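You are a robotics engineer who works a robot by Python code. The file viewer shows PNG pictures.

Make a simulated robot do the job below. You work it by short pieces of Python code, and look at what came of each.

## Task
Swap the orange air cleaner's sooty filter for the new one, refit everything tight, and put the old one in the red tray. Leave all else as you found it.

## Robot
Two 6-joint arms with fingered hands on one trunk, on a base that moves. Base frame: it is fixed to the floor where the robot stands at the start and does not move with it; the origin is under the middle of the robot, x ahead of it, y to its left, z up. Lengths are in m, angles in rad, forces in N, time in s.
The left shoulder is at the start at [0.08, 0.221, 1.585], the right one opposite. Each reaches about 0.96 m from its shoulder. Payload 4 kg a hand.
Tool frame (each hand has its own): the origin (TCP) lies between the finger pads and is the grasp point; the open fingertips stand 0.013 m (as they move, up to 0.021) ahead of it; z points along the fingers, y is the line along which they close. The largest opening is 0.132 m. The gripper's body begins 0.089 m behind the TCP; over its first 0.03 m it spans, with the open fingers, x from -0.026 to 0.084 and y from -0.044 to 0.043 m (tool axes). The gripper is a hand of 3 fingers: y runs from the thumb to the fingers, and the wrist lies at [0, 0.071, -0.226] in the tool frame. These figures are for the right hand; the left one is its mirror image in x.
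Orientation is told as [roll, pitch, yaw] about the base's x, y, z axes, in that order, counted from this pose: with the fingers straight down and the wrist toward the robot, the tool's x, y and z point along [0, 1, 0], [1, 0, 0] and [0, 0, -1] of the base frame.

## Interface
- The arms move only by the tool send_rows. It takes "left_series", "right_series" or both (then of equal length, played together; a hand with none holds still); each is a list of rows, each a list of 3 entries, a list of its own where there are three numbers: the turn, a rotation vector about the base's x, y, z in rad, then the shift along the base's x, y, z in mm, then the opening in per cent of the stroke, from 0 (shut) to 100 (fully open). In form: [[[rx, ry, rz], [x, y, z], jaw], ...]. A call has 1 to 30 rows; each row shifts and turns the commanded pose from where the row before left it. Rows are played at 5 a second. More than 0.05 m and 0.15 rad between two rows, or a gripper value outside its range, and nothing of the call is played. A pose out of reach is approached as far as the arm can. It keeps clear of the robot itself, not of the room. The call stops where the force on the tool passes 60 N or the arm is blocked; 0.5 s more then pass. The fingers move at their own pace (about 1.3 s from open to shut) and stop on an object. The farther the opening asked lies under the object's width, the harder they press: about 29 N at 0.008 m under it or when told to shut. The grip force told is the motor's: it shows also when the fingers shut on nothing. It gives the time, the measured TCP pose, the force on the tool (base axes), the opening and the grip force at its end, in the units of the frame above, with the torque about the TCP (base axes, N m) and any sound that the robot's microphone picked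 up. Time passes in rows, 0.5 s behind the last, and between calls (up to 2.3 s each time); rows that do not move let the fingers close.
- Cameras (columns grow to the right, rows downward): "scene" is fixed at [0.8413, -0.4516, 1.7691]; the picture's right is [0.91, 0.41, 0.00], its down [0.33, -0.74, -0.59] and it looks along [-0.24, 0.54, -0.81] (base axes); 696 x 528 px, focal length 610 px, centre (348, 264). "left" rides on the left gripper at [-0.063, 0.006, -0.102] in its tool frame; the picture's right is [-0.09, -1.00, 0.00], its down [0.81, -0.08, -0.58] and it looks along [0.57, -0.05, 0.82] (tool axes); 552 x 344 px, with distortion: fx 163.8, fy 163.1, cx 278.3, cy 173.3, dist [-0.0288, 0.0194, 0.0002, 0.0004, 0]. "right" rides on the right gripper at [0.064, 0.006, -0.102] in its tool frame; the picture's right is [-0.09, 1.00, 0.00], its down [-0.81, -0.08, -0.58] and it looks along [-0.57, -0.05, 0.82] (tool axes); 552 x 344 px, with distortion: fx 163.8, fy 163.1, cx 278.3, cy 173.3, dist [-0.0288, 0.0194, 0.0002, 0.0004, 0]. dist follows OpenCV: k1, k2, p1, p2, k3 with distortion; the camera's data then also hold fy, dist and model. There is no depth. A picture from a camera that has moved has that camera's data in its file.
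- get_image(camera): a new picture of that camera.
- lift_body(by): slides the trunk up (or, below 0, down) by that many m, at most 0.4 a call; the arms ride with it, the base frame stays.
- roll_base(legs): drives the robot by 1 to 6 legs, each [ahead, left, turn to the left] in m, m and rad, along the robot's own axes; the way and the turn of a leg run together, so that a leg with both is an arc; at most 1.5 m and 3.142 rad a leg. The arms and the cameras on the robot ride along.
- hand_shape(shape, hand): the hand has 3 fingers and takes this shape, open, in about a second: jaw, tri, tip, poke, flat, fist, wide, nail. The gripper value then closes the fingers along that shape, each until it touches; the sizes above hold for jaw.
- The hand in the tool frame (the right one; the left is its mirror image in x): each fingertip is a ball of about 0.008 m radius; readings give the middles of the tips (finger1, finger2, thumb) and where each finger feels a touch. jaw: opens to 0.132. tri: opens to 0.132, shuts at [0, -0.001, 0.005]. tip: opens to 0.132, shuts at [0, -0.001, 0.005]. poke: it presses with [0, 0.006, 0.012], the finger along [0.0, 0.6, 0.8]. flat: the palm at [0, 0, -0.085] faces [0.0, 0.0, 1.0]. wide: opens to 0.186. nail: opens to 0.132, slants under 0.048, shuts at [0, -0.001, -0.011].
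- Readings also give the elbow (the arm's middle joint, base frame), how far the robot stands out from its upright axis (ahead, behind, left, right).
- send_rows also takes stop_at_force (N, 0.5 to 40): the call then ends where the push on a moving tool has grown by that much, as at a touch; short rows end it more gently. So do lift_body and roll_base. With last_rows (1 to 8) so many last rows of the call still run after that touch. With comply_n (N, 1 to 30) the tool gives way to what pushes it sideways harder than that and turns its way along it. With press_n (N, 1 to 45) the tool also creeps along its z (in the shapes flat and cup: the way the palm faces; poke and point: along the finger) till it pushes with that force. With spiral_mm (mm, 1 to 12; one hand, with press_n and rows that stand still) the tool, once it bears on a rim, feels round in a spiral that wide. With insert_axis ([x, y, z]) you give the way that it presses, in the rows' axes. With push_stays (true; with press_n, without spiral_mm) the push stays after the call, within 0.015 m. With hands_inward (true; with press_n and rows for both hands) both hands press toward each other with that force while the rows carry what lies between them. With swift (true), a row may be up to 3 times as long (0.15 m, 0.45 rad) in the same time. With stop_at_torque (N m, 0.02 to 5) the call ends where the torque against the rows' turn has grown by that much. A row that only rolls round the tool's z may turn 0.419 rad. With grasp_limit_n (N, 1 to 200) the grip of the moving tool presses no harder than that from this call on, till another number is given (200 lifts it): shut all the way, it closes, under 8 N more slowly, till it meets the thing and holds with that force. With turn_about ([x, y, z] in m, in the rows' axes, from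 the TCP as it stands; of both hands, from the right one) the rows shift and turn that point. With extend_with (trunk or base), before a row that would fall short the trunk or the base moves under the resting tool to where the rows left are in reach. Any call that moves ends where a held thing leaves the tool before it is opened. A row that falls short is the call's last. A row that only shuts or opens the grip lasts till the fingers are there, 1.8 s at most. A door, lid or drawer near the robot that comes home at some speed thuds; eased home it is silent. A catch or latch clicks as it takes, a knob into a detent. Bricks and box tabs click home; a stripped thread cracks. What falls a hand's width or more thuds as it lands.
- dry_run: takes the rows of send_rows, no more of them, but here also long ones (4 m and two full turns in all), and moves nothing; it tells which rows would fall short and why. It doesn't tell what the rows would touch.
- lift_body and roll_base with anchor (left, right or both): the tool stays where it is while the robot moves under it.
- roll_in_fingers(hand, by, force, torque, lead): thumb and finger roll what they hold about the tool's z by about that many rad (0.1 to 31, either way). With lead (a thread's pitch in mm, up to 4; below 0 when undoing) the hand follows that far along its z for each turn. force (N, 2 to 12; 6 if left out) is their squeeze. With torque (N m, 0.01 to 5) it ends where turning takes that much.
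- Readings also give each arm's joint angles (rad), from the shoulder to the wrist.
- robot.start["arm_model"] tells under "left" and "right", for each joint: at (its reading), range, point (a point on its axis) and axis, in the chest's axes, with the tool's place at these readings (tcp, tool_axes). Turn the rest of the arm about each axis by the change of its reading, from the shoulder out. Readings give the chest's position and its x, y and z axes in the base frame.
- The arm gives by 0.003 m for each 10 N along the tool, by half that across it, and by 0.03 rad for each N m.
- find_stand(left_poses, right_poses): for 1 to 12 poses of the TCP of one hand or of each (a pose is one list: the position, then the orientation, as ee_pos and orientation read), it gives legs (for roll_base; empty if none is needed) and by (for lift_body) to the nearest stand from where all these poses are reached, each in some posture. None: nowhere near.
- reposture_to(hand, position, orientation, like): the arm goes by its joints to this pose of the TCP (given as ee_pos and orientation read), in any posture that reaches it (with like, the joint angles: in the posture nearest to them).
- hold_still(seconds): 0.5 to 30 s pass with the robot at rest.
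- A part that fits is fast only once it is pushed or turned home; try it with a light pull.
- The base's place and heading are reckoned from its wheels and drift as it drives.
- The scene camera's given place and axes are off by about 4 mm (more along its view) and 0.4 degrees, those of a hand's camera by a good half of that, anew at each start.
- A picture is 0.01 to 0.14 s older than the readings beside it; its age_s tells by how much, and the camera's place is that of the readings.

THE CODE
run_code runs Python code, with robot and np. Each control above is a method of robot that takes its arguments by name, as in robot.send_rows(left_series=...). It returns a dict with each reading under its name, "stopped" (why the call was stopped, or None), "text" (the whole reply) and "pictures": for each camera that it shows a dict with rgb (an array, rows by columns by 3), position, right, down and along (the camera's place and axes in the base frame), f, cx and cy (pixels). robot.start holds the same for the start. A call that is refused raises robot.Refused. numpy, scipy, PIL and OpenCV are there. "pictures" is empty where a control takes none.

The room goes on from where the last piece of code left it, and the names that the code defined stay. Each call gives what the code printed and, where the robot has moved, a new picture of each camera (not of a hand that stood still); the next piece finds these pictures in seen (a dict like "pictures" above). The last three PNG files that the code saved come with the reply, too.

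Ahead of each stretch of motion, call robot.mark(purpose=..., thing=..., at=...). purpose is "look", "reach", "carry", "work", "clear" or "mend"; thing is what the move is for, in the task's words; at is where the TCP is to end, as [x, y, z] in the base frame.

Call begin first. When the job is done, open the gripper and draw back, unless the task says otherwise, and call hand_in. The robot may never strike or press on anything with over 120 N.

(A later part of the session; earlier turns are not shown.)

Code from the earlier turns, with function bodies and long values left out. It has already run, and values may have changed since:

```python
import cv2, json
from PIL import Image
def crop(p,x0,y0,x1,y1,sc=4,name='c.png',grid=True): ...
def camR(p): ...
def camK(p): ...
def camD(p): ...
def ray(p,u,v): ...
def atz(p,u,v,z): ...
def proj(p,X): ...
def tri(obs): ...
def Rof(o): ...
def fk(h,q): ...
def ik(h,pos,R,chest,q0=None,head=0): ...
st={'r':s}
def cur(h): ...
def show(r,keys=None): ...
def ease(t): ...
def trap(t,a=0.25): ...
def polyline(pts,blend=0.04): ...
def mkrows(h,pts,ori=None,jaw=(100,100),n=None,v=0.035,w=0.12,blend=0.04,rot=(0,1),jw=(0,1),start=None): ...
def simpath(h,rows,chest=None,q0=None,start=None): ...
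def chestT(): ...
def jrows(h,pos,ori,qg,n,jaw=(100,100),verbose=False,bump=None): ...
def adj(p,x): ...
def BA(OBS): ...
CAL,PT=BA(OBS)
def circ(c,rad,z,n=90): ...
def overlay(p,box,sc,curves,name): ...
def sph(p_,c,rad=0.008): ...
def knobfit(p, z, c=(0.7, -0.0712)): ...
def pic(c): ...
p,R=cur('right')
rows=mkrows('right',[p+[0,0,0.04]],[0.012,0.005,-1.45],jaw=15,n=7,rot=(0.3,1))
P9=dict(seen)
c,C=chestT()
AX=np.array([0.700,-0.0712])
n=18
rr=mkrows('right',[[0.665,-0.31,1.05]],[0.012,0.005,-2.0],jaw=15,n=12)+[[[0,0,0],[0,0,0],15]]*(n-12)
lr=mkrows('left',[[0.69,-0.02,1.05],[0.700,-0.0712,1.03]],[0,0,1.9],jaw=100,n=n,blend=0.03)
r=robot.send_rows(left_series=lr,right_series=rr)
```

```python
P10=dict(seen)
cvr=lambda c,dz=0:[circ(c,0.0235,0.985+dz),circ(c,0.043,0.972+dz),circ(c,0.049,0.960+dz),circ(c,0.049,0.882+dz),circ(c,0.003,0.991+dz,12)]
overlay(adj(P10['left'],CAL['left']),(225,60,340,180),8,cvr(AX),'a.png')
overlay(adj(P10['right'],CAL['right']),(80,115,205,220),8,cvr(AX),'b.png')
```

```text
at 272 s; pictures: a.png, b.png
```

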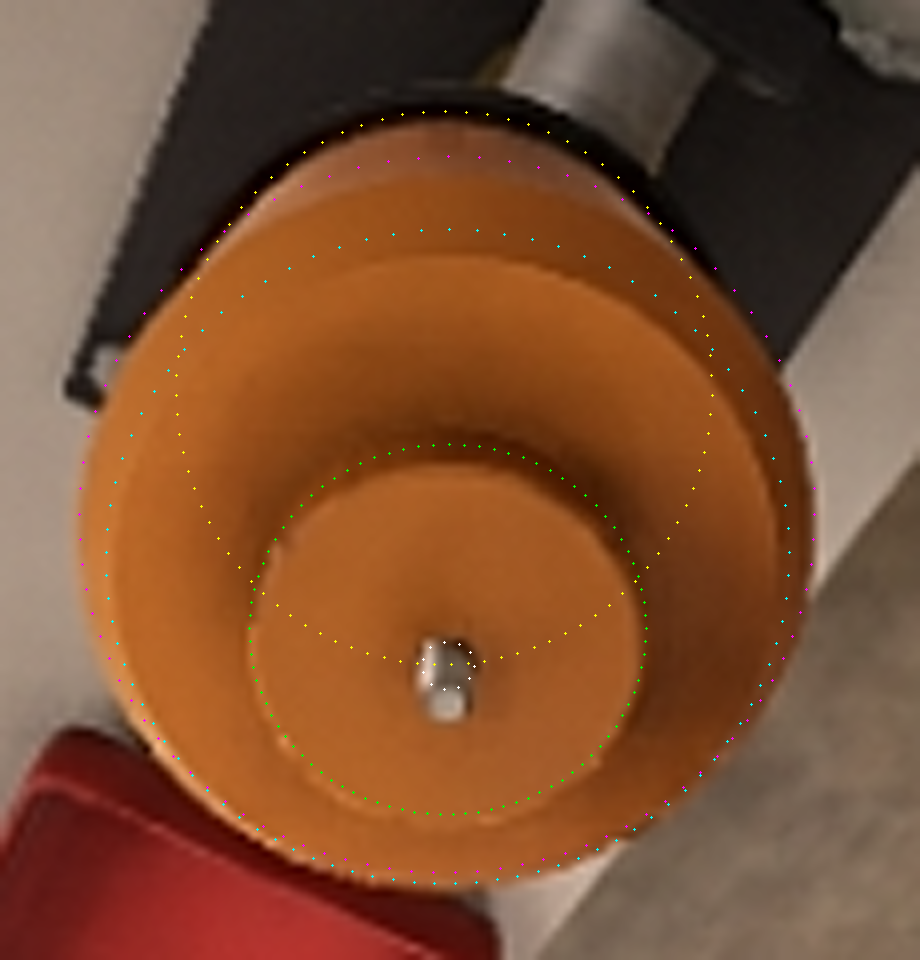

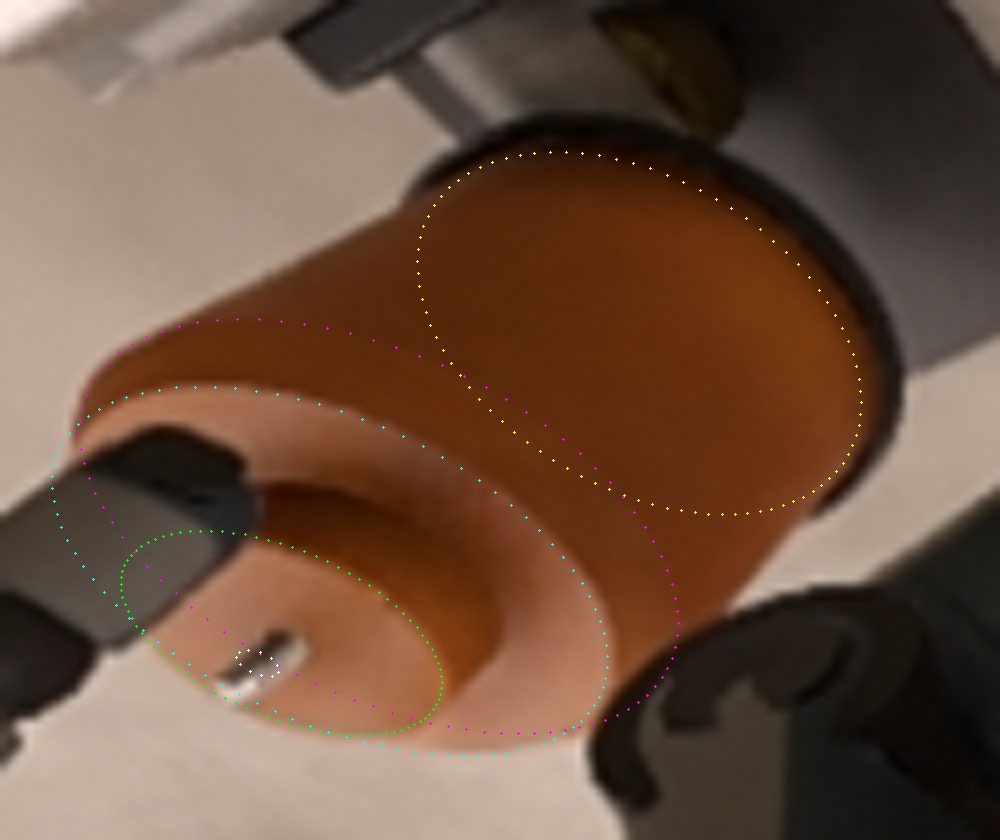

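```python
KL=['left_ee','left_ori','left_wr','left_mean','left_mom','left_finger','left_grip','left_touch','sound','time']
rows=mkrows('left',[[0.6988,-0.0712,0.946]],[0,0,1.9],jaw=(100,90),n=7,jw=(0.6,1))+[[[0,0,0],[0,0,0],60]]
r=robot.send_rows(left_series=rows,grasp_limit_n=18); show(r,KL)
```

```text
time_s: 274.9
left_ee_pos: [0.7002, -0.0725, 0.9441]
left_orientation: [0.001, 0.0, 1.903]
left_wrist_force: [0.5, -0.1, 0.2]
left_moment: [0.08, 0.04, -0.02]
left_finger_gap: 0.0929
left_grip_force: 18.3
left_fingertips: [[-0.0122, 0.0559, 0.0048], [0.0119, 0.0562, 0.0049], [0.0001, -0.0542, 0.0038]]
left_touch: [[-0.0098, 0.0499, 0.0049], [0.0111, 0.0492, 0.0049], [0.0008, -0.0493, 0.0045]]
at 275 s; pictures: scene, left
```

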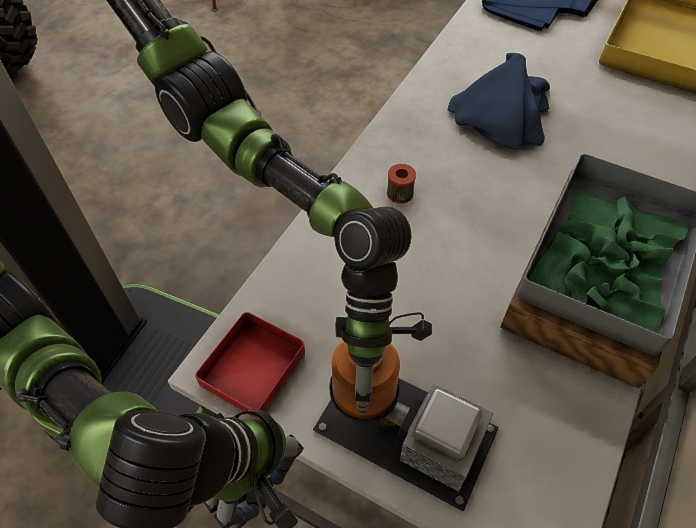

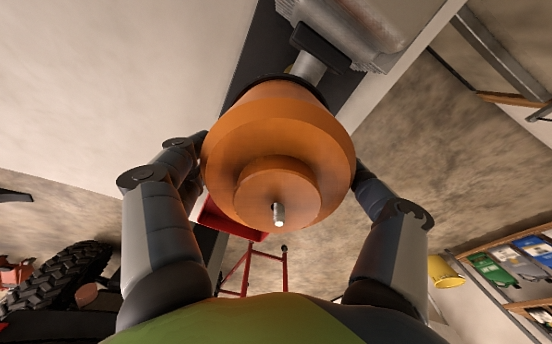

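```python
P11=dict(seen); COV0=dict(r)
robot.mark(purpose='carry',thing="air cleaner's orange cover",at=[0.67,0.16,0.875])
p,R=cur('left')
rows=mkrows('left',[p+[0,0,0.14]],None,jaw=60,n=10)
r=robot.send_rows(left_series=rows); show(r,KL)
P12={'right':pic('right')}
crop(P12['right'],20,100,220,260,5,'b.png')
```

```text
time_s: 277.3
left_ee_pos: [0.6998, -0.0727, 1.084]
left_orientation: [0.001, 0.002, 1.903]
left_wrist_force: [0.1, 0.5, -0.9]
left_moment: [-0.01, -0.01, -0.01]
left_finger_gap: 0.0929
left_grip_force: 18.0
left_fingertips: [[-0.0122, 0.0559, 0.0048], [0.0119, 0.0562, 0.0049], [0.0001, -0.0542, 0.0038]]
left_touch: [[-0.0099, 0.05, 0.0054], [0.0116, 0.0498, 0.0051], [0.0011, -0.0494, 0.0041]]
at 277 s; pictures: scene, left, b.png
```

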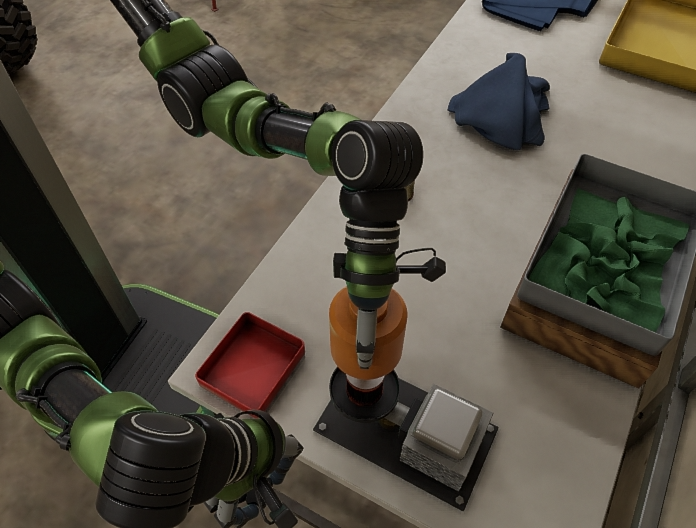

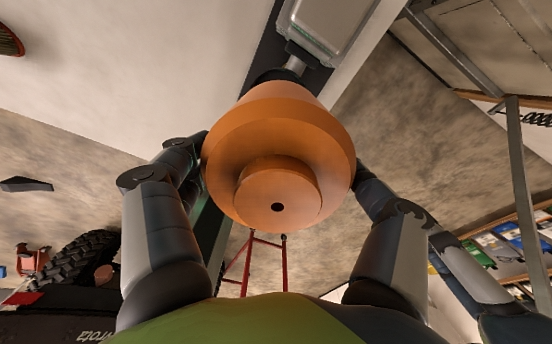

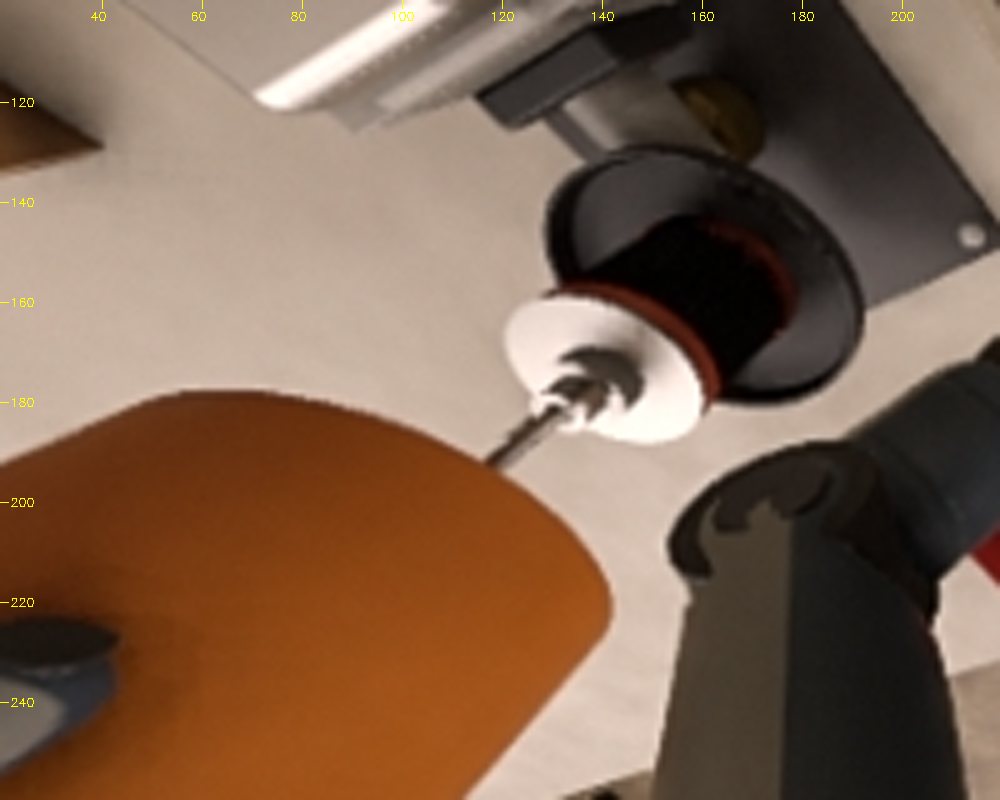

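```python
rows=mkrows('left',[[0.70,0.17,1.084],[0.70,0.17,0.888]],None,jaw=60,n=17,blend=0.11)
print(robot.dry_run(left_series=rows)['text'].split('\n')[0])
r=robot.send_rows(left_series=rows); show(r,KL)
r=robot.send_rows(left_series=[[[0,0,0],[0,0,-3],60]]*13,stop_at_force=3); show(r,KL)
P13={'right':pic('right'),'scene':pic('scene')}
crop(P13['right'],95,120,205,210,9,'b.png')
crop(P13['scene'],325,340,405,425,11,'a.png')
```

```text
every row is in reach
time_s: 281.8
left_ee_pos: [0.6983, 0.1695, 0.8893]
left_orientation: [0.001, 0.002, 1.903]
left_wrist_force: [0.1, -0.8, -1.2]
left_moment: [-0.01, 0.0, 0.03]
left_finger_gap: 0.0929
left_grip_force: 19.1
left_fingertips: [[-0.0122, 0.0559, 0.0048], [0.0119, 0.0562, 0.0049], [0.0001, -0.0542, 0.0038]]
left_touch: [[-0.01, 0.0496, 0.0046], [0.0107, 0.05, 0.0052], [0.0015, -0.0496, 0.0041]]
time_s: 284.0
left_ee_pos: [0.6997, 0.1694, 0.8699]
left_orientation: [0.001, 0.0, 1.903]
left_wrist_force: [0.3, 0.5, -0.2]
left_moment: [0.03, -0.03, -0.01]
left_finger_gap: 0.0926
left_grip_force: 18.1
left_fingertips: [[-0.0122, 0.0559, 0.0048], [0.0119, 0.0562, 0.0049], [0.0001, -0.0542, 0.0038]]
left_touch: [[-0.0105, 0.0504, 0.004], [0.0107, 0.0504, 0.0048], [0.0011, -0.0487, 0.0039]]
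STOPPED stopped in row 9 (left hand): the force on the tool changed by as much as was asked; the commanded pose now lies on the row's line, as far along as the tool got
at 284 s; pictures: scene, left, b.png, a.png
```

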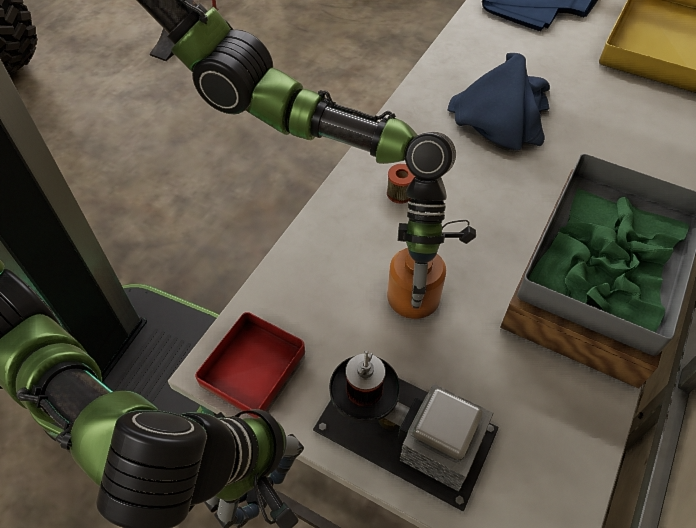

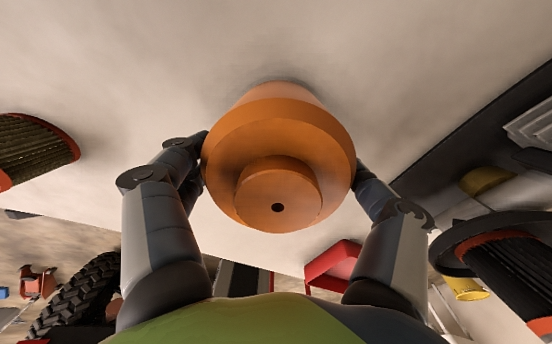

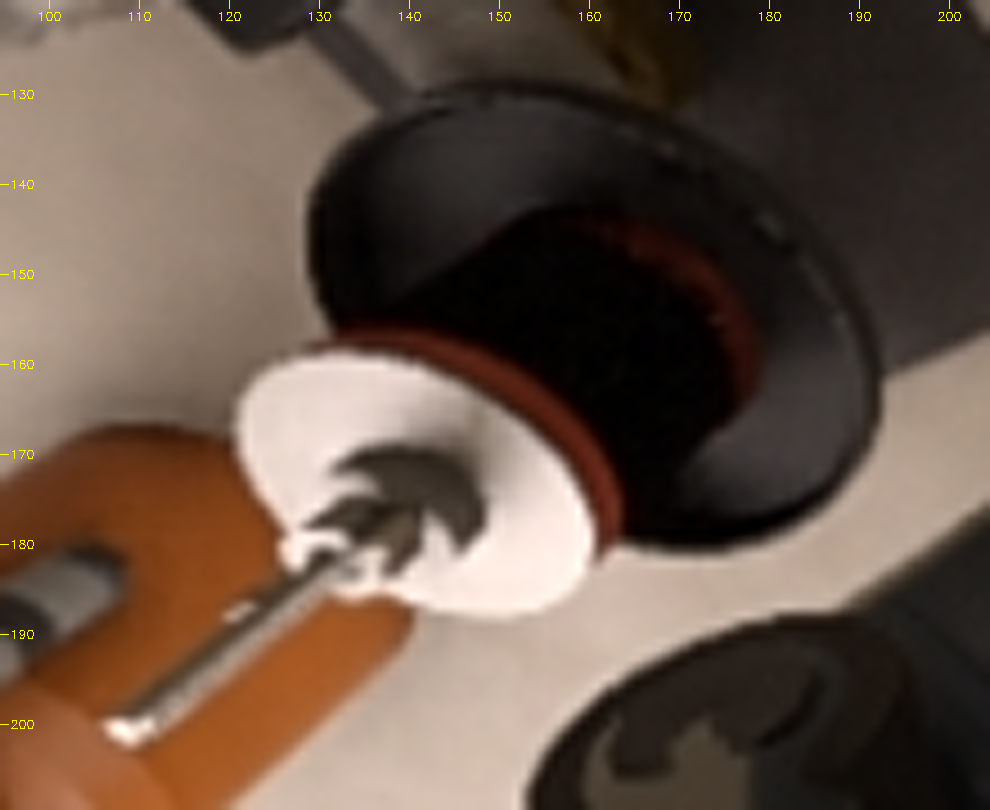

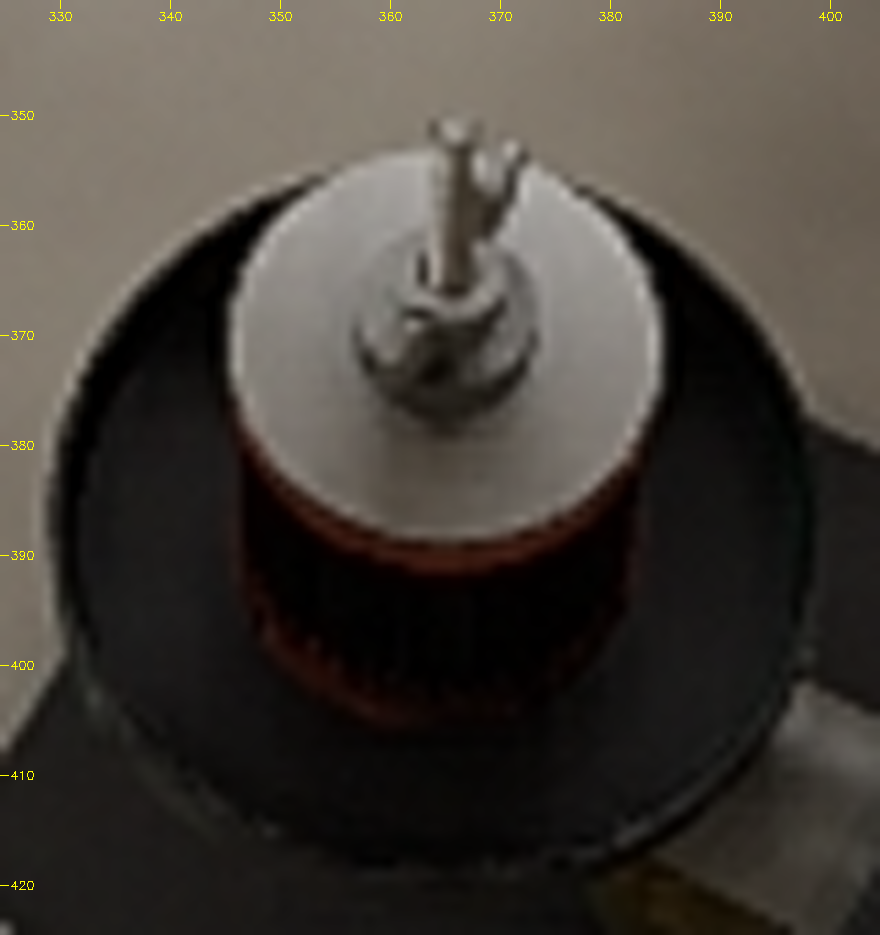

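```python
COV1=dict(st['r']); P13['left']=seen['left']
sc=adj(P13['scene'],CAL['scene']); pr=adj(P13['right'],CAL['right'])
def zax(p,u,v,c=AX):
    d=ray(p,u,v);o=np.array(p['position']); t=((c-o[:2])@d[:2])/(d[:2]@d[:2]); return o+t*d
print('stud top',zax(sc,365.8,351.5),zax(pr,109,200.7))
print('plate',zax(sc,365,371),zax(pr,141,173.5))
print('hub top',zax(sc,365.2,369),zax(pr,138.3,176))
print('nut top',zax(sc,365.5,365),zax(pr,131.5,182))
print('wing far',tri([(sc,371.2,353.5),(pr,121.2,187.5)]),'near',tri([(sc,362.5,368.7),(pr,127.5,180.8)]))
for dz in [0.05,0,-0.05,-0.1]:
  c,C=chestT(); c=c+[0,0,dz]
  for h,sg in [('left',1),('right',-1)]:
    ok=[];q=np.array([-0.37*(h=='left')-0.14*(h=='right'),0.8,0,1.0,0.5,-1.2,2.2])
    for yaw in np.arange(3.0,-1.5,-0.1):
        q,e=ik(h,C.T@(np.r_[AX,0.965]-c),C.T@Rof([0,0,sg*yaw]),np.zeros(3),[q[0],0.8,0,1.0,q[4],q[5],q[6]])
        if e<0.001 and q[3]>0.25 and q[5]>-2.0: ok.append(round(sg*yaw,1))
    print(dz,h,[float(x) for x in ok])
```

```text
stud top [ 0.69986199 -0.07125188  0.99745157] [ 0.69950863 -0.07123671  0.9957089 ]
plate [ 0.70006347 -0.07117618  0.93576245] [ 0.70114168 -0.07112167  0.93388493]
hub top [ 0.70020603 -0.07112277  0.94243659] [ 0.70077701 -0.07114563  0.94055441]
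nut top [ 0.70034852 -0.07106949  0.95553356] [ 0.70021341 -0.07118462  0.95579075]
wing far (array([ 0.70154193, -0.05200764,  0.95911423]), [array([0.1, 0.1]), array([0.1, 0.1])]) near (array([ 0.70333638, -0.08492024,  0.96860806]), [array([1.3, 0.9]), array([1.1, 1.4])])
0.05 left [2.6, 2.5, 2.4, 2.3, 2.2, 2.1, 2.0, 1.9, 1.8, 1.7, 1.6]
0.05 right [-2.7, -2.6, -2.5, -2.4, -2.3, -2.2, -2.1, -2.0, -1.9, -1.8, -1.7, -1.6, -1.5, -1.4, -1.3, -1.2]
0 left [2.5, 2.4, 2.3, 2.2, 2.1, 2.0, 1.9, 1.8, 1.7, 1.6, 1.5, 1.4, 1.3]
0 right [-2.7, -2.6, -2.5, -2.4, -2.3, -2.2, -2.1, -2.0, -1.9, -1.8, -1.7, -1.6, -1.5, -1.4, -1.3, -1.2, -1.1, -1.0, -0.9, -0.8, 1.3, 1.4]
-0.05 left [2.5, 2.4, 2.3, 2.2, 2.1, 2.0, 1.9, 1.8, 1.7, 1.6, 1.5, 1.4, 1.3, 1.2, 1.1]
-0.05 right [-2.7, -2.6, -2.5, -2.4, -2.3, -2.2, -2.1, -2.0, -1.9, -1.8, -1.7, -1.6, -1.5, -1.4, -1.3, -1.2, -1.1, -1.0, -0.9, -0.8, 1.3, 1.4]
-0.1 left [2.5, 2.4, 2.3, 2.2, 2.1, 2.0, 1.9, 1.8, 1.7, 1.6, 1.5, 1.4, 1.3, 1.2, 1.1, 1.0, 0.9]
-0.1 right [-2.7, -2.6, -2.5, -2.4, -2.3, -2.2, -2.1, -2.0, -1.9, -1.8, -1.7, -1.6, -1.5, -1.4, -1.3, -1.2, -1.1]
at 284 s; pictures: none, as the robot has not moved
```

```python
robot.mark(purpose='reach',thing="filter's wing nut",at=[0.700,-0.0712,0.962])
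p,R=cur('left')
rows=[[[0,0,0],[0,0,0],100]]+mkrows('left',[p+[0,0,0.17],[0.700,-0.0712,1.045],[0.700,-0.0712,1.02]],[0,0,1.5],jaw=(100,50),n=19,blend=0.08,rot=(0.3,0.95),jw=(0.4,0.9))
print(robot.dry_run(left_series=rows)['text'].split('\n')[0])
r=robot.send_rows(left_series=rows); show(r,KL)
P14={'left':pic('left')}
crop(P14['left'],235,75,325,175,10,'a.png')
```

```text
every row is in reach
time_s: 290.3
left_ee_pos: [0.6984, -0.0694, 1.0193]
left_orientation: [0.005, -0.002, 1.497]
left_wrist_force: [0.5, -0.2, 0.7]
left_moment: [0.02, 0.04, -0.02]
left_finger_gap: 0.0655
left_grip_force: 0.1
left_fingertips: [[-0.0126, 0.0409, 0.005], [0.0113, 0.0397, 0.0049], [0.0003, -0.0416, 0.0034]]
at 290 s; pictures: scene, left, a.png
```

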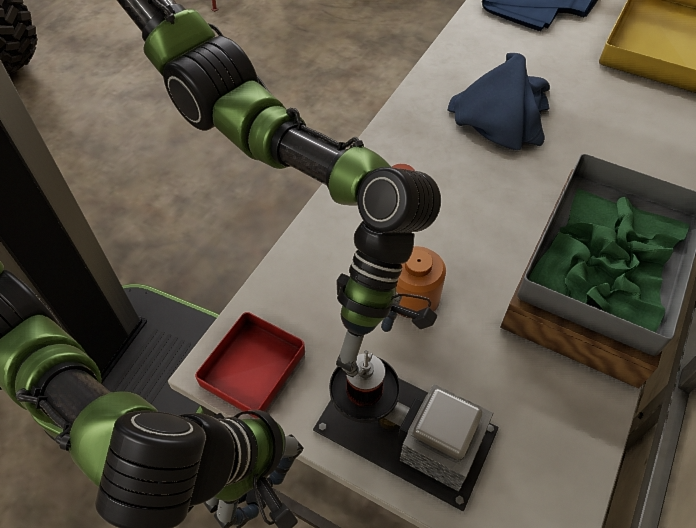

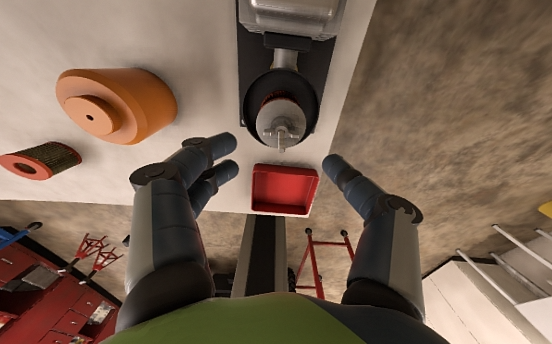

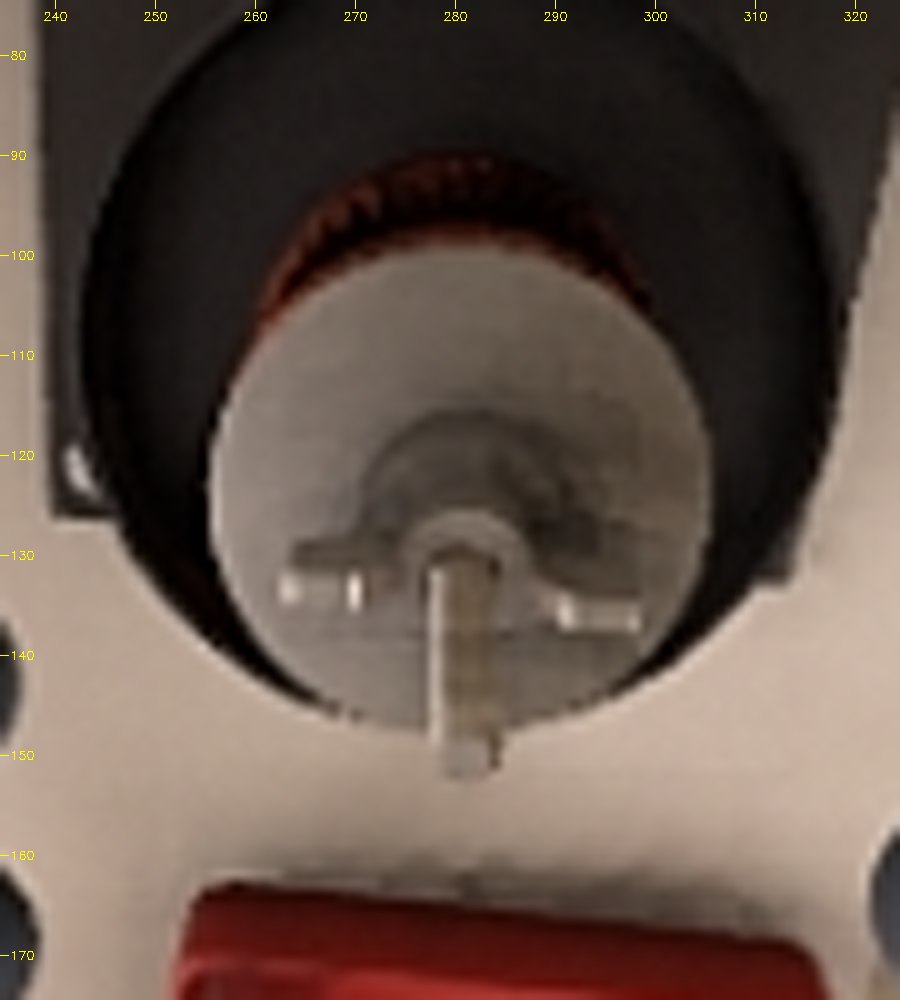

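```python
P14['scene']=seen['scene']; P14['right']=pic('right')
pl=adj(P14['left'],CAL['left']); pr=adj(P14['right'],CAL['right'])
print('stud top',tri([(pl,281.3,150.2),(sc,365.8,351.5),(pr,109,200.7)]))
print('wing +y',tri([(pl,266.5,133.3),(sc,371.2,353.5),(pr,121.2,187.5)]))
print('wing -y',tri([(pl,294.7,136),(sc,362.5,368.7),(pr,127.5,180.8)]))
print('nut top',tri([(pl,281,132),(sc,365.5,365),(pr,131.5,182)]))
z=0.96
for n,(u,v) in dict(a=(262.5,133),b=(270.5,133.6),c=(290.3,135.6),d=(298.5,136.3)).items(): print(n,atz(pl,u,v,z).round(4))
print('hub dia',np.linalg.norm(atz(pl,274.5,131,0.955)-atz(pl,287.5,132,0.955)),'boss',np.linalg.norm(atz(pl,270.5,126,0.942)-atz(pl,291.5,127,0.942)),'stud',np.linalg.norm(atz(pl,277.5,149,0.996)-atz(pl,284.5,149,0.996)),'plate',np.linalg.norm(atz(pl,255.5,123,0.935)-atz(pl,305.6,123,0.935)))
def rect(p,c,e1,e2,half=0.04,res=0.0001,gam=0.7):
    g=np.arange(-half,half,res); A,B=np.meshgrid(g,-g)
    X=np.array(c)+A.ravel()[:,None]*np.array(e1)+B.ravel()[:,None]*np.array(e2)
    uv=proj(p,X).reshape(len(g),len(g),2).astype(np.float32)
    im=cv2.remap(p['rgb'],uv[...,0],uv[...,1],cv2.INTER_CUBIC); im=(255*(im/255.)**gam).astype(np.uint8).copy()
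    n=len(g)
    for k in np.arange(-half,half+1e-9,0.01):
        i=int(round((k+half)/res)); cv2.line(im,(i,0),(i,10),(0,255,0)); cv2.line(im,(0,i),(10,i),(0,255,0))
    cv2.drawMarker(im,(n//2,n//2),(0,255,0),markerSize=12); return im
Image.fromarray(np.hstack([rect(pl,[0.699,-0.0712,0.96],[0.1,0.995,0],[0,0,1]),rect(pr,[0.70,-0.0712,0.96],[1,0,0],[0,0,1])])).save('a.png')
crop(P14['scene'],340,340,395,395,16,'b.png')
```

```text
stud top (array([ 0.69862763, -0.07201886,  0.99680634]), [array([-0.6, -1.2]), array([-1. ,  0.3]), array([-0.9,  0.4])])
wing +y (array([ 0.70083216, -0.05684025,  0.96375479]), [array([-1.3, -1.6]), array([-1.5,  1.1]), array([-1.1,  0.8])])
wing -y (array([ 0.70182076, -0.08585607,  0.96986971]), [array([ 0.2, -2.3]), array([0.1, 0.6]), array([0.7, 2. ])])
nut top (array([ 0.69934545, -0.07242576,  0.95693918]), [array([-0.3, -1. ]), array([-1. ,  0.1]), array([-0.6,  0.1])])
a [ 0.698  -0.0537  0.96  ]
b [ 0.6975 -0.0619  0.96  ]
c [ 0.6957 -0.0824  0.96  ]
d [ 0.6952 -0.0909  0.96  ]
hub dia 0.013705424870354093 boss 0.023402484200105867 stud 0.005905104728772265 plate 0.05724128686300788
at 290 s; pictures: a.png, b.png
```

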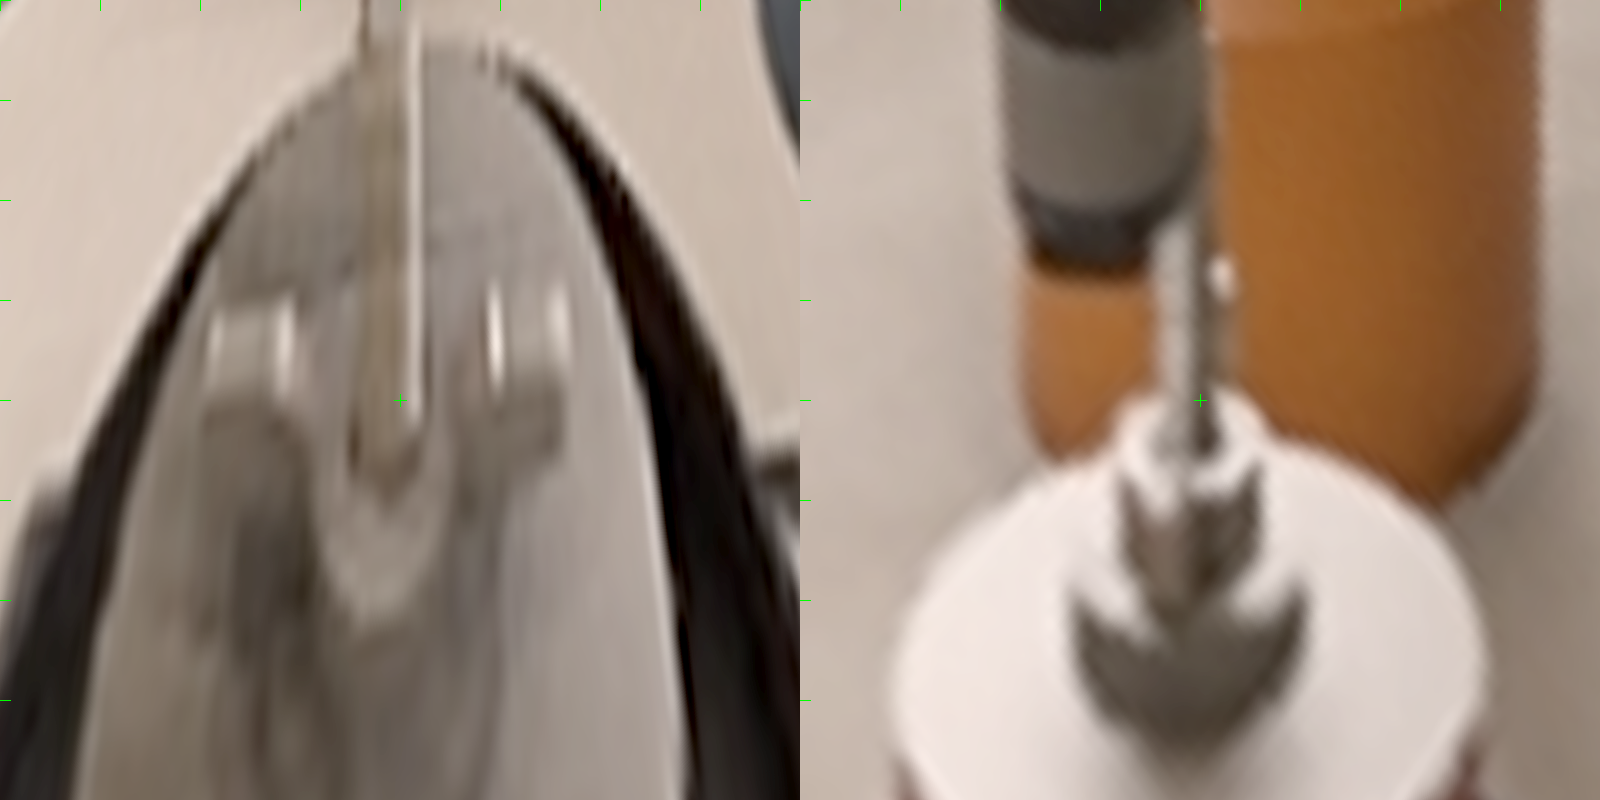

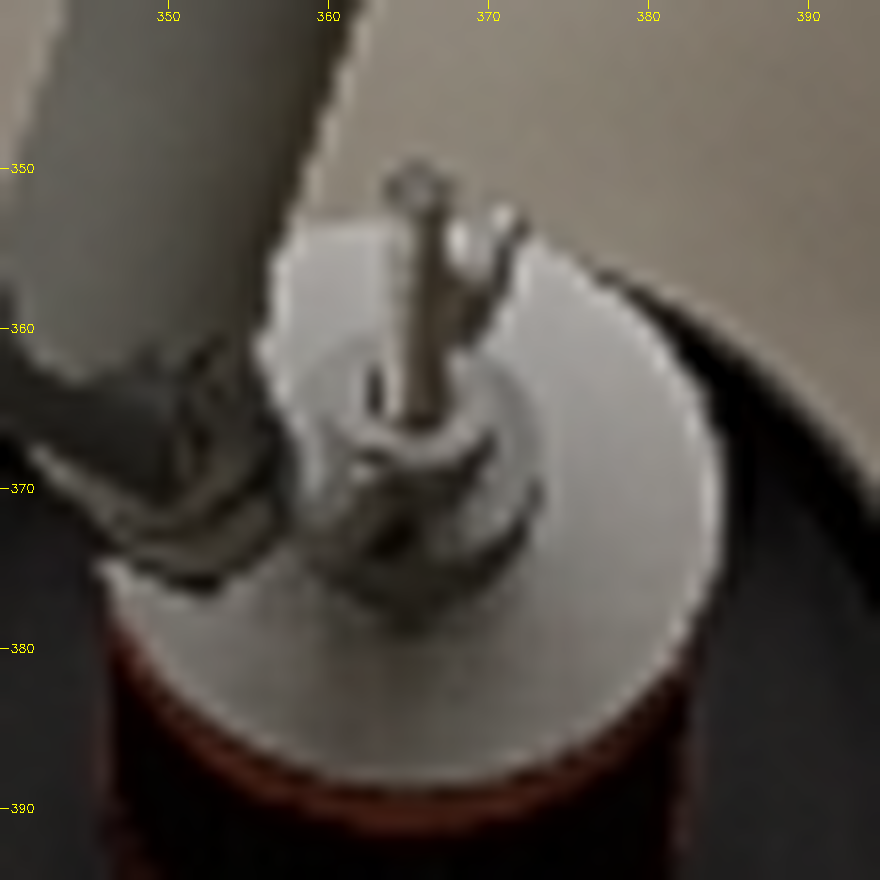

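```python
for dz in [-0.057,-0.08,-0.1,-0.13]:
    c,C=chestT(); c=c+[0,0,dz]; out=[]
    for yaw in [0.8,0.9,1.0,1.1,1.2,2.5,2.55,2.6]:
        q,e=ik('left',C.T@(np.r_[AX,0.963]-c),C.T@Rof([0,0,yaw]),np.zeros(3),[-0.37,0.8,0,1.0,0.5,-1.4,2.0])
        out.append('%.2f: e%.3f el%.2f w%.2f r%.2f'%(yaw,e,q[3],q[5],q[6]))
    print(dz); print('\n'.join(out))
    for p_,yaw in [([0.70,-0.071,1.085],1.9),([0.70,-0.071,1.07],1.5),([0.70,0.17,1.085],1.9),([0.581,0.403,0.86],1.9),([0.60,0.3,1.0],1.9),([0.495,-0.055,1.0],1.9)]:
        q,e=ik('left',C.T@(np.array(p_)-c),C.T@Rof([0,0,yaw]),np.zeros(3),[0,0.5,0,1.3,0.6,-1.5,2.0]); print('     ',p_,yaw,round(e,3),q[[0,1,3,4,5,6]].round(2))
    for p_,yaw in [([0.70,-0.071,1.01],-1.3),([0.70,-0.071,1.01],-2.4),([0.70,-0.071,1.06],-1.6)]:
        q,e=ik('right',C.T@(np.array(p_)-c),C.T@Rof([0,0,yaw]),np.zeros(3),[0,0.5,0,1.3,0.6,-1.5,2.0]); print('    R',p_,yaw,round(e,3),q[[0,1,3,4,5,6]].round(2))
```

```text
-0.057
0.80: e0.012 el0.21 w-1.69 r1.13
0.90: e0.007 el0.21 w-1.65 r1.21
1.00: e0.002 el0.21 w-1.59 r1.29
1.10: e0.000 el0.43 w-1.62 r1.44
1.20: e0.000 el0.56 w-1.61 r1.56
2.50: e0.000 el1.14 w-1.19 r2.91
2.55: e0.000 el1.15 w-1.18 r2.96
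2.60: e0.005 el1.15 w-1.18 r3.00
      [0.7, -0.071, 1.085] 1.9 0.0 [-0.36  0.91  1.16  0.52 -1.58  2.4 ]
      [0.7, -0.071, 1.07] 1.5 0.0 [-0.34  0.98  0.98  0.68 -1.7   2.02]
      [0.7, 0.17, 1.085] 1.9 0.0 [ 0.03  0.8   1.38  0.7  -1.86  2.18]
      [0.581, 0.403, 0.86] 1.9 0.0 [ 0.48  0.45  1.31  0.72 -1.81  1.58]
      [0.6, 0.3, 1.0] 1.9 0.0 [ 0.29  0.5   1.65  0.78 -1.98  2.  ]
      [0.495, -0.055, 1.0] 1.9 0.0 [-0.48  0.33  1.94  0.46 -1.7   2.58]
    R [0.7, -0.071, 1.01] -1.3 0.0 [-0.13  0.86  1.03  0.74 -1.91  1.68]
    R [0.7, -0.071, 1.01] -2.4 0.0 [-0.18  0.66  1.41  0.35 -1.46  2.65]
    R [0.7, -0.071, 1.06] -1.6 0.0 [-0.13  0.84  1.22  0.72 -1.85  2.01]
-0.08
0.80: e0.008 el0.21 w-1.73 r1.15
0.90: e0.003 el0.21 w-1.68 r1.23
1.00: e0.000 el0.40 w-1.70 r1.37
1.10: e0.000 el0.55 w-1.69 r1.50
1.20: e0.000 el0.65 w-1.67 r1.60
2.50: e0.000 el1.18 w-1.24 r2.92
2.55: e0.000 el1.18 w-1.24 r2.97
2.60: e0.006 el1.18 w-1.23 r3.00
      [0.7, -0.071, 1.085] 1.9 0.0 [-0.36  0.94  1.17  0.52 -1.62  2.42]
      [0.7, -0.071, 1.07] 1.5 0.0 [-0.34  1.    1.    0.68 -1.74  2.05]
      [0.7, 0.17, 1.085] 1.9 0.0 [ 0.03  0.83  1.39  0.71 -1.89  2.21]
      [0.581, 0.403, 0.86] 1.9 0.0 [ 0.48  0.46  1.36  0.73 -1.86  1.62]
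      [0.6, 0.3, 1.0] 1.9 0.004 [ 0.29  0.53  1.68  0.79 -2.01  2.04]
      [0.495, -0.055, 1.0] 1.9 0.0 [-0.48  0.36  1.96  0.47 -1.75  2.61]
    R [0.7, -0.071, 1.01] -1.3 0.0 [-0.13  0.88  1.07  0.75 -1.94  1.72]
    R [0.7, -0.071, 1.01] -2.4 0.0 [-0.18  0.68  1.44  0.35 -1.51  2.67]
    R [0.7, -0.071, 1.06] -1.6 0.0 [-0.13  0.87  1.24  0.73 -1.88  2.04]
-0.1
0.80: e0.004 el0.21 w-1.76 r1.17
0.90: e0.000 el0.32 w-1.75 r1.29
1.00: e0.000 el0.50 w-1.76 r1.42
1.10: e0.000 el0.61 w-1.74 r1.54
1.20: e0.000 el0.70 w-1.71 r1.64
2.50: e0.000 el1.21 w-1.29 r2.92
2.55: e0.000 el1.21 w-1.28 r2.98
2.60: e0.007 el1.21 w-1.28 r3.00
      [0.7, -0.071, 1.085] 1.9 0.0 [-0.36  0.97  1.18  0.52 -1.65  2.43]
      [0.7, -0.071, 1.07] 1.5 0.0 [-0.34  1.03  1.01  0.69 -1.77  2.07]
      [0.7, 0.17, 1.085] 1.9 0.0 [ 0.03  0.86  1.4   0.71 -1.92  2.24]
      [0.581, 0.403, 0.86] 1.9 0.0 [ 0.48  0.47  1.41  0.74 -1.9   1.66]
      [0.6, 0.3, 1.0] 1.9 0.014 [ 0.29  0.54  1.69  0.81 -2.01  2.07]
      [0.495, -0.055, 1.0] 1.9 0.0 [-0.48  0.4   1.98  0.47 -1.8   2.63]
    R [0.7, -0.071, 1.01] -1.3 0.0 [-0.13  0.9   1.09  0.76 -1.97  1.75]
    R [0.7, -0.071, 1.01] -2.4 0.0 [-0.18  0.71  1.45  0.35 -1.55  2.68]
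    R [0.7, -0.071, 1.06] -1.6 0.0 [-0.13  0.9   1.25  0.74 -1.91  2.07]
-0.13
0.80: e0.000 el0.26 w-1.82 r1.22
0.90: e0.000 el0.48 w-1.85 r1.37
1.00: e0.000 el0.60 w-1.83 r1.48
1.10: e0.000 el0.69 w-1.80 r1.59
1.20: e0.000 el0.76 w-1.77 r1.69
2.50: e0.000 el1.25 w-1.35 r2.93
2.55: e0.000 el1.25 w-1.35 r2.98
2.60: e0.009 el1.25 w-1.34 r3.00
      [0.7, -0.071, 1.085] 1.9 0.0 [-0.36  1.01  1.18  0.53 -1.69  2.46]
      [0.7, -0.071, 1.07] 1.5 0.0 [-0.34  1.07  1.02  0.69 -1.81  2.1 ]
      [0.7, 0.17, 1.085] 1.9 0.0 [ 0.03  0.91  1.4   0.73 -1.96  2.28]
      [0.581, 0.403, 0.86] 1.9 0.0 [ 0.48  0.49  1.46  0.76 -1.96  1.71]
      [0.6, 0.3, 1.0] 1.9 0.028 [ 0.29  0.57  1.72  0.83 -2.01  2.12]
      [0.495, -0.055, 1.0] 1.9 0.0 [-0.48  0.45  2.    0.48 -1.87  2.67]
    R [0.7, -0.071, 1.01] -1.3 0.003 [-0.13  0.93  1.11  0.78 -2.01  1.79]
    R [0.7, -0.071, 1.01] -2.4 0.0 [-0.18  0.75  1.47  0.35 -1.6   2.71]
    R [0.7, -0.071, 1.06] -1.6 0.0 [-0.13  0.94  1.26  0.75 -1.95  2.11]
at 290 s; pictures: none, as the robot has not moved
```

```python
def intool(h,r,X): return Rof(r[h+'_orientation']).T@(np.array(X)-np.array(r[h+'_ee_pos']))
crop(P11['left'],225,140,330,240,9,'a.png')
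pl1=adj(P11['left'],CAL['left'])
p0=np.array(COV0['left_ee_pos'])
overlay(pl1,(190,65,370,245),5,cvr(p0[:2]),'b.png')
for n,(u,v),z in [('stud top',(281.3,150.2),0.9968),('nut top',(281,132),0.956),('plate',(280.6,124.3),0.935)]:
    X=atz(pl,u,v,z); print(n,X.round(4),intool('left',st['r'],X).round(4))
```

```text
stud top [ 0.6975 -0.0726  0.9968] [ 0.0005 -0.0033  0.0225]
nut top [ 0.6979 -0.0728  0.956 ] [-0.0001 -0.0035  0.0633]
plate [ 0.6991 -0.0725  0.935 ] [-0.0013 -0.0032  0.0843]
at 290 s; pictures: a.png, b.png
```

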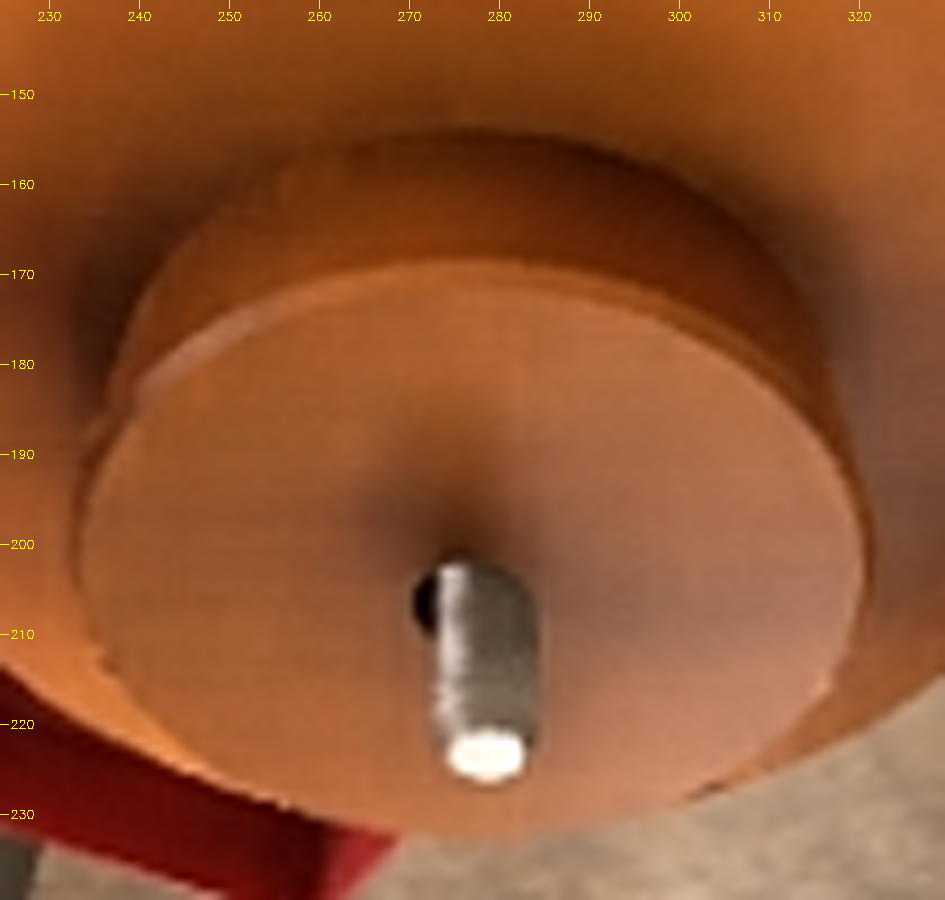

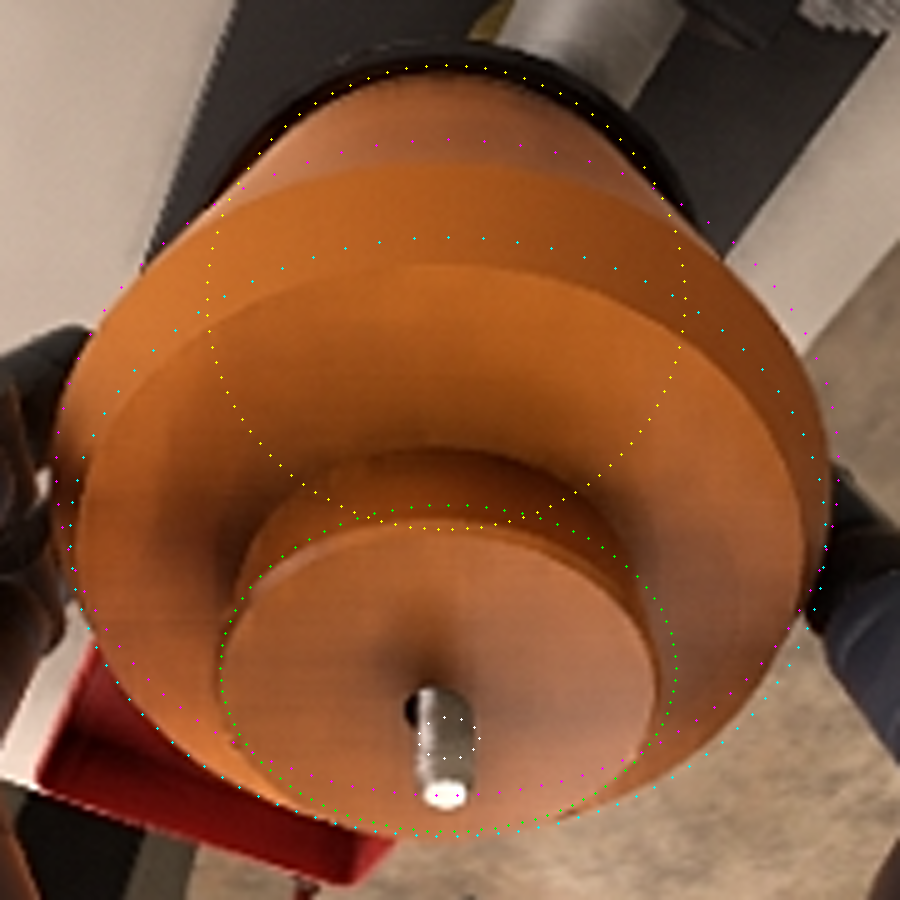

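```python
r=robot.lift_body(by=-0.055); show(r,KL)
g=pic('left'); plx=adj(g,CAL['left'])
crop(g,225,110,335,240,8,'a.png')
```

```text
time_s: 291.6
left_ee_pos: [0.6983, -0.0704, 0.9649]
left_orientation: [0.005, -0.002, 1.497]
left_wrist_force: [1.0, -0.2, 0.1]
left_moment: [0.01, 0.02, 0.02]
left_finger_gap: 0.0655
left_grip_force: 0.1
left_fingertips: [[-0.0126, 0.0409, 0.005], [0.0113, 0.0397, 0.0049], [0.0003, -0.0416, 0.0034]]
at 292 s; pictures: scene, right, left, a.png
```

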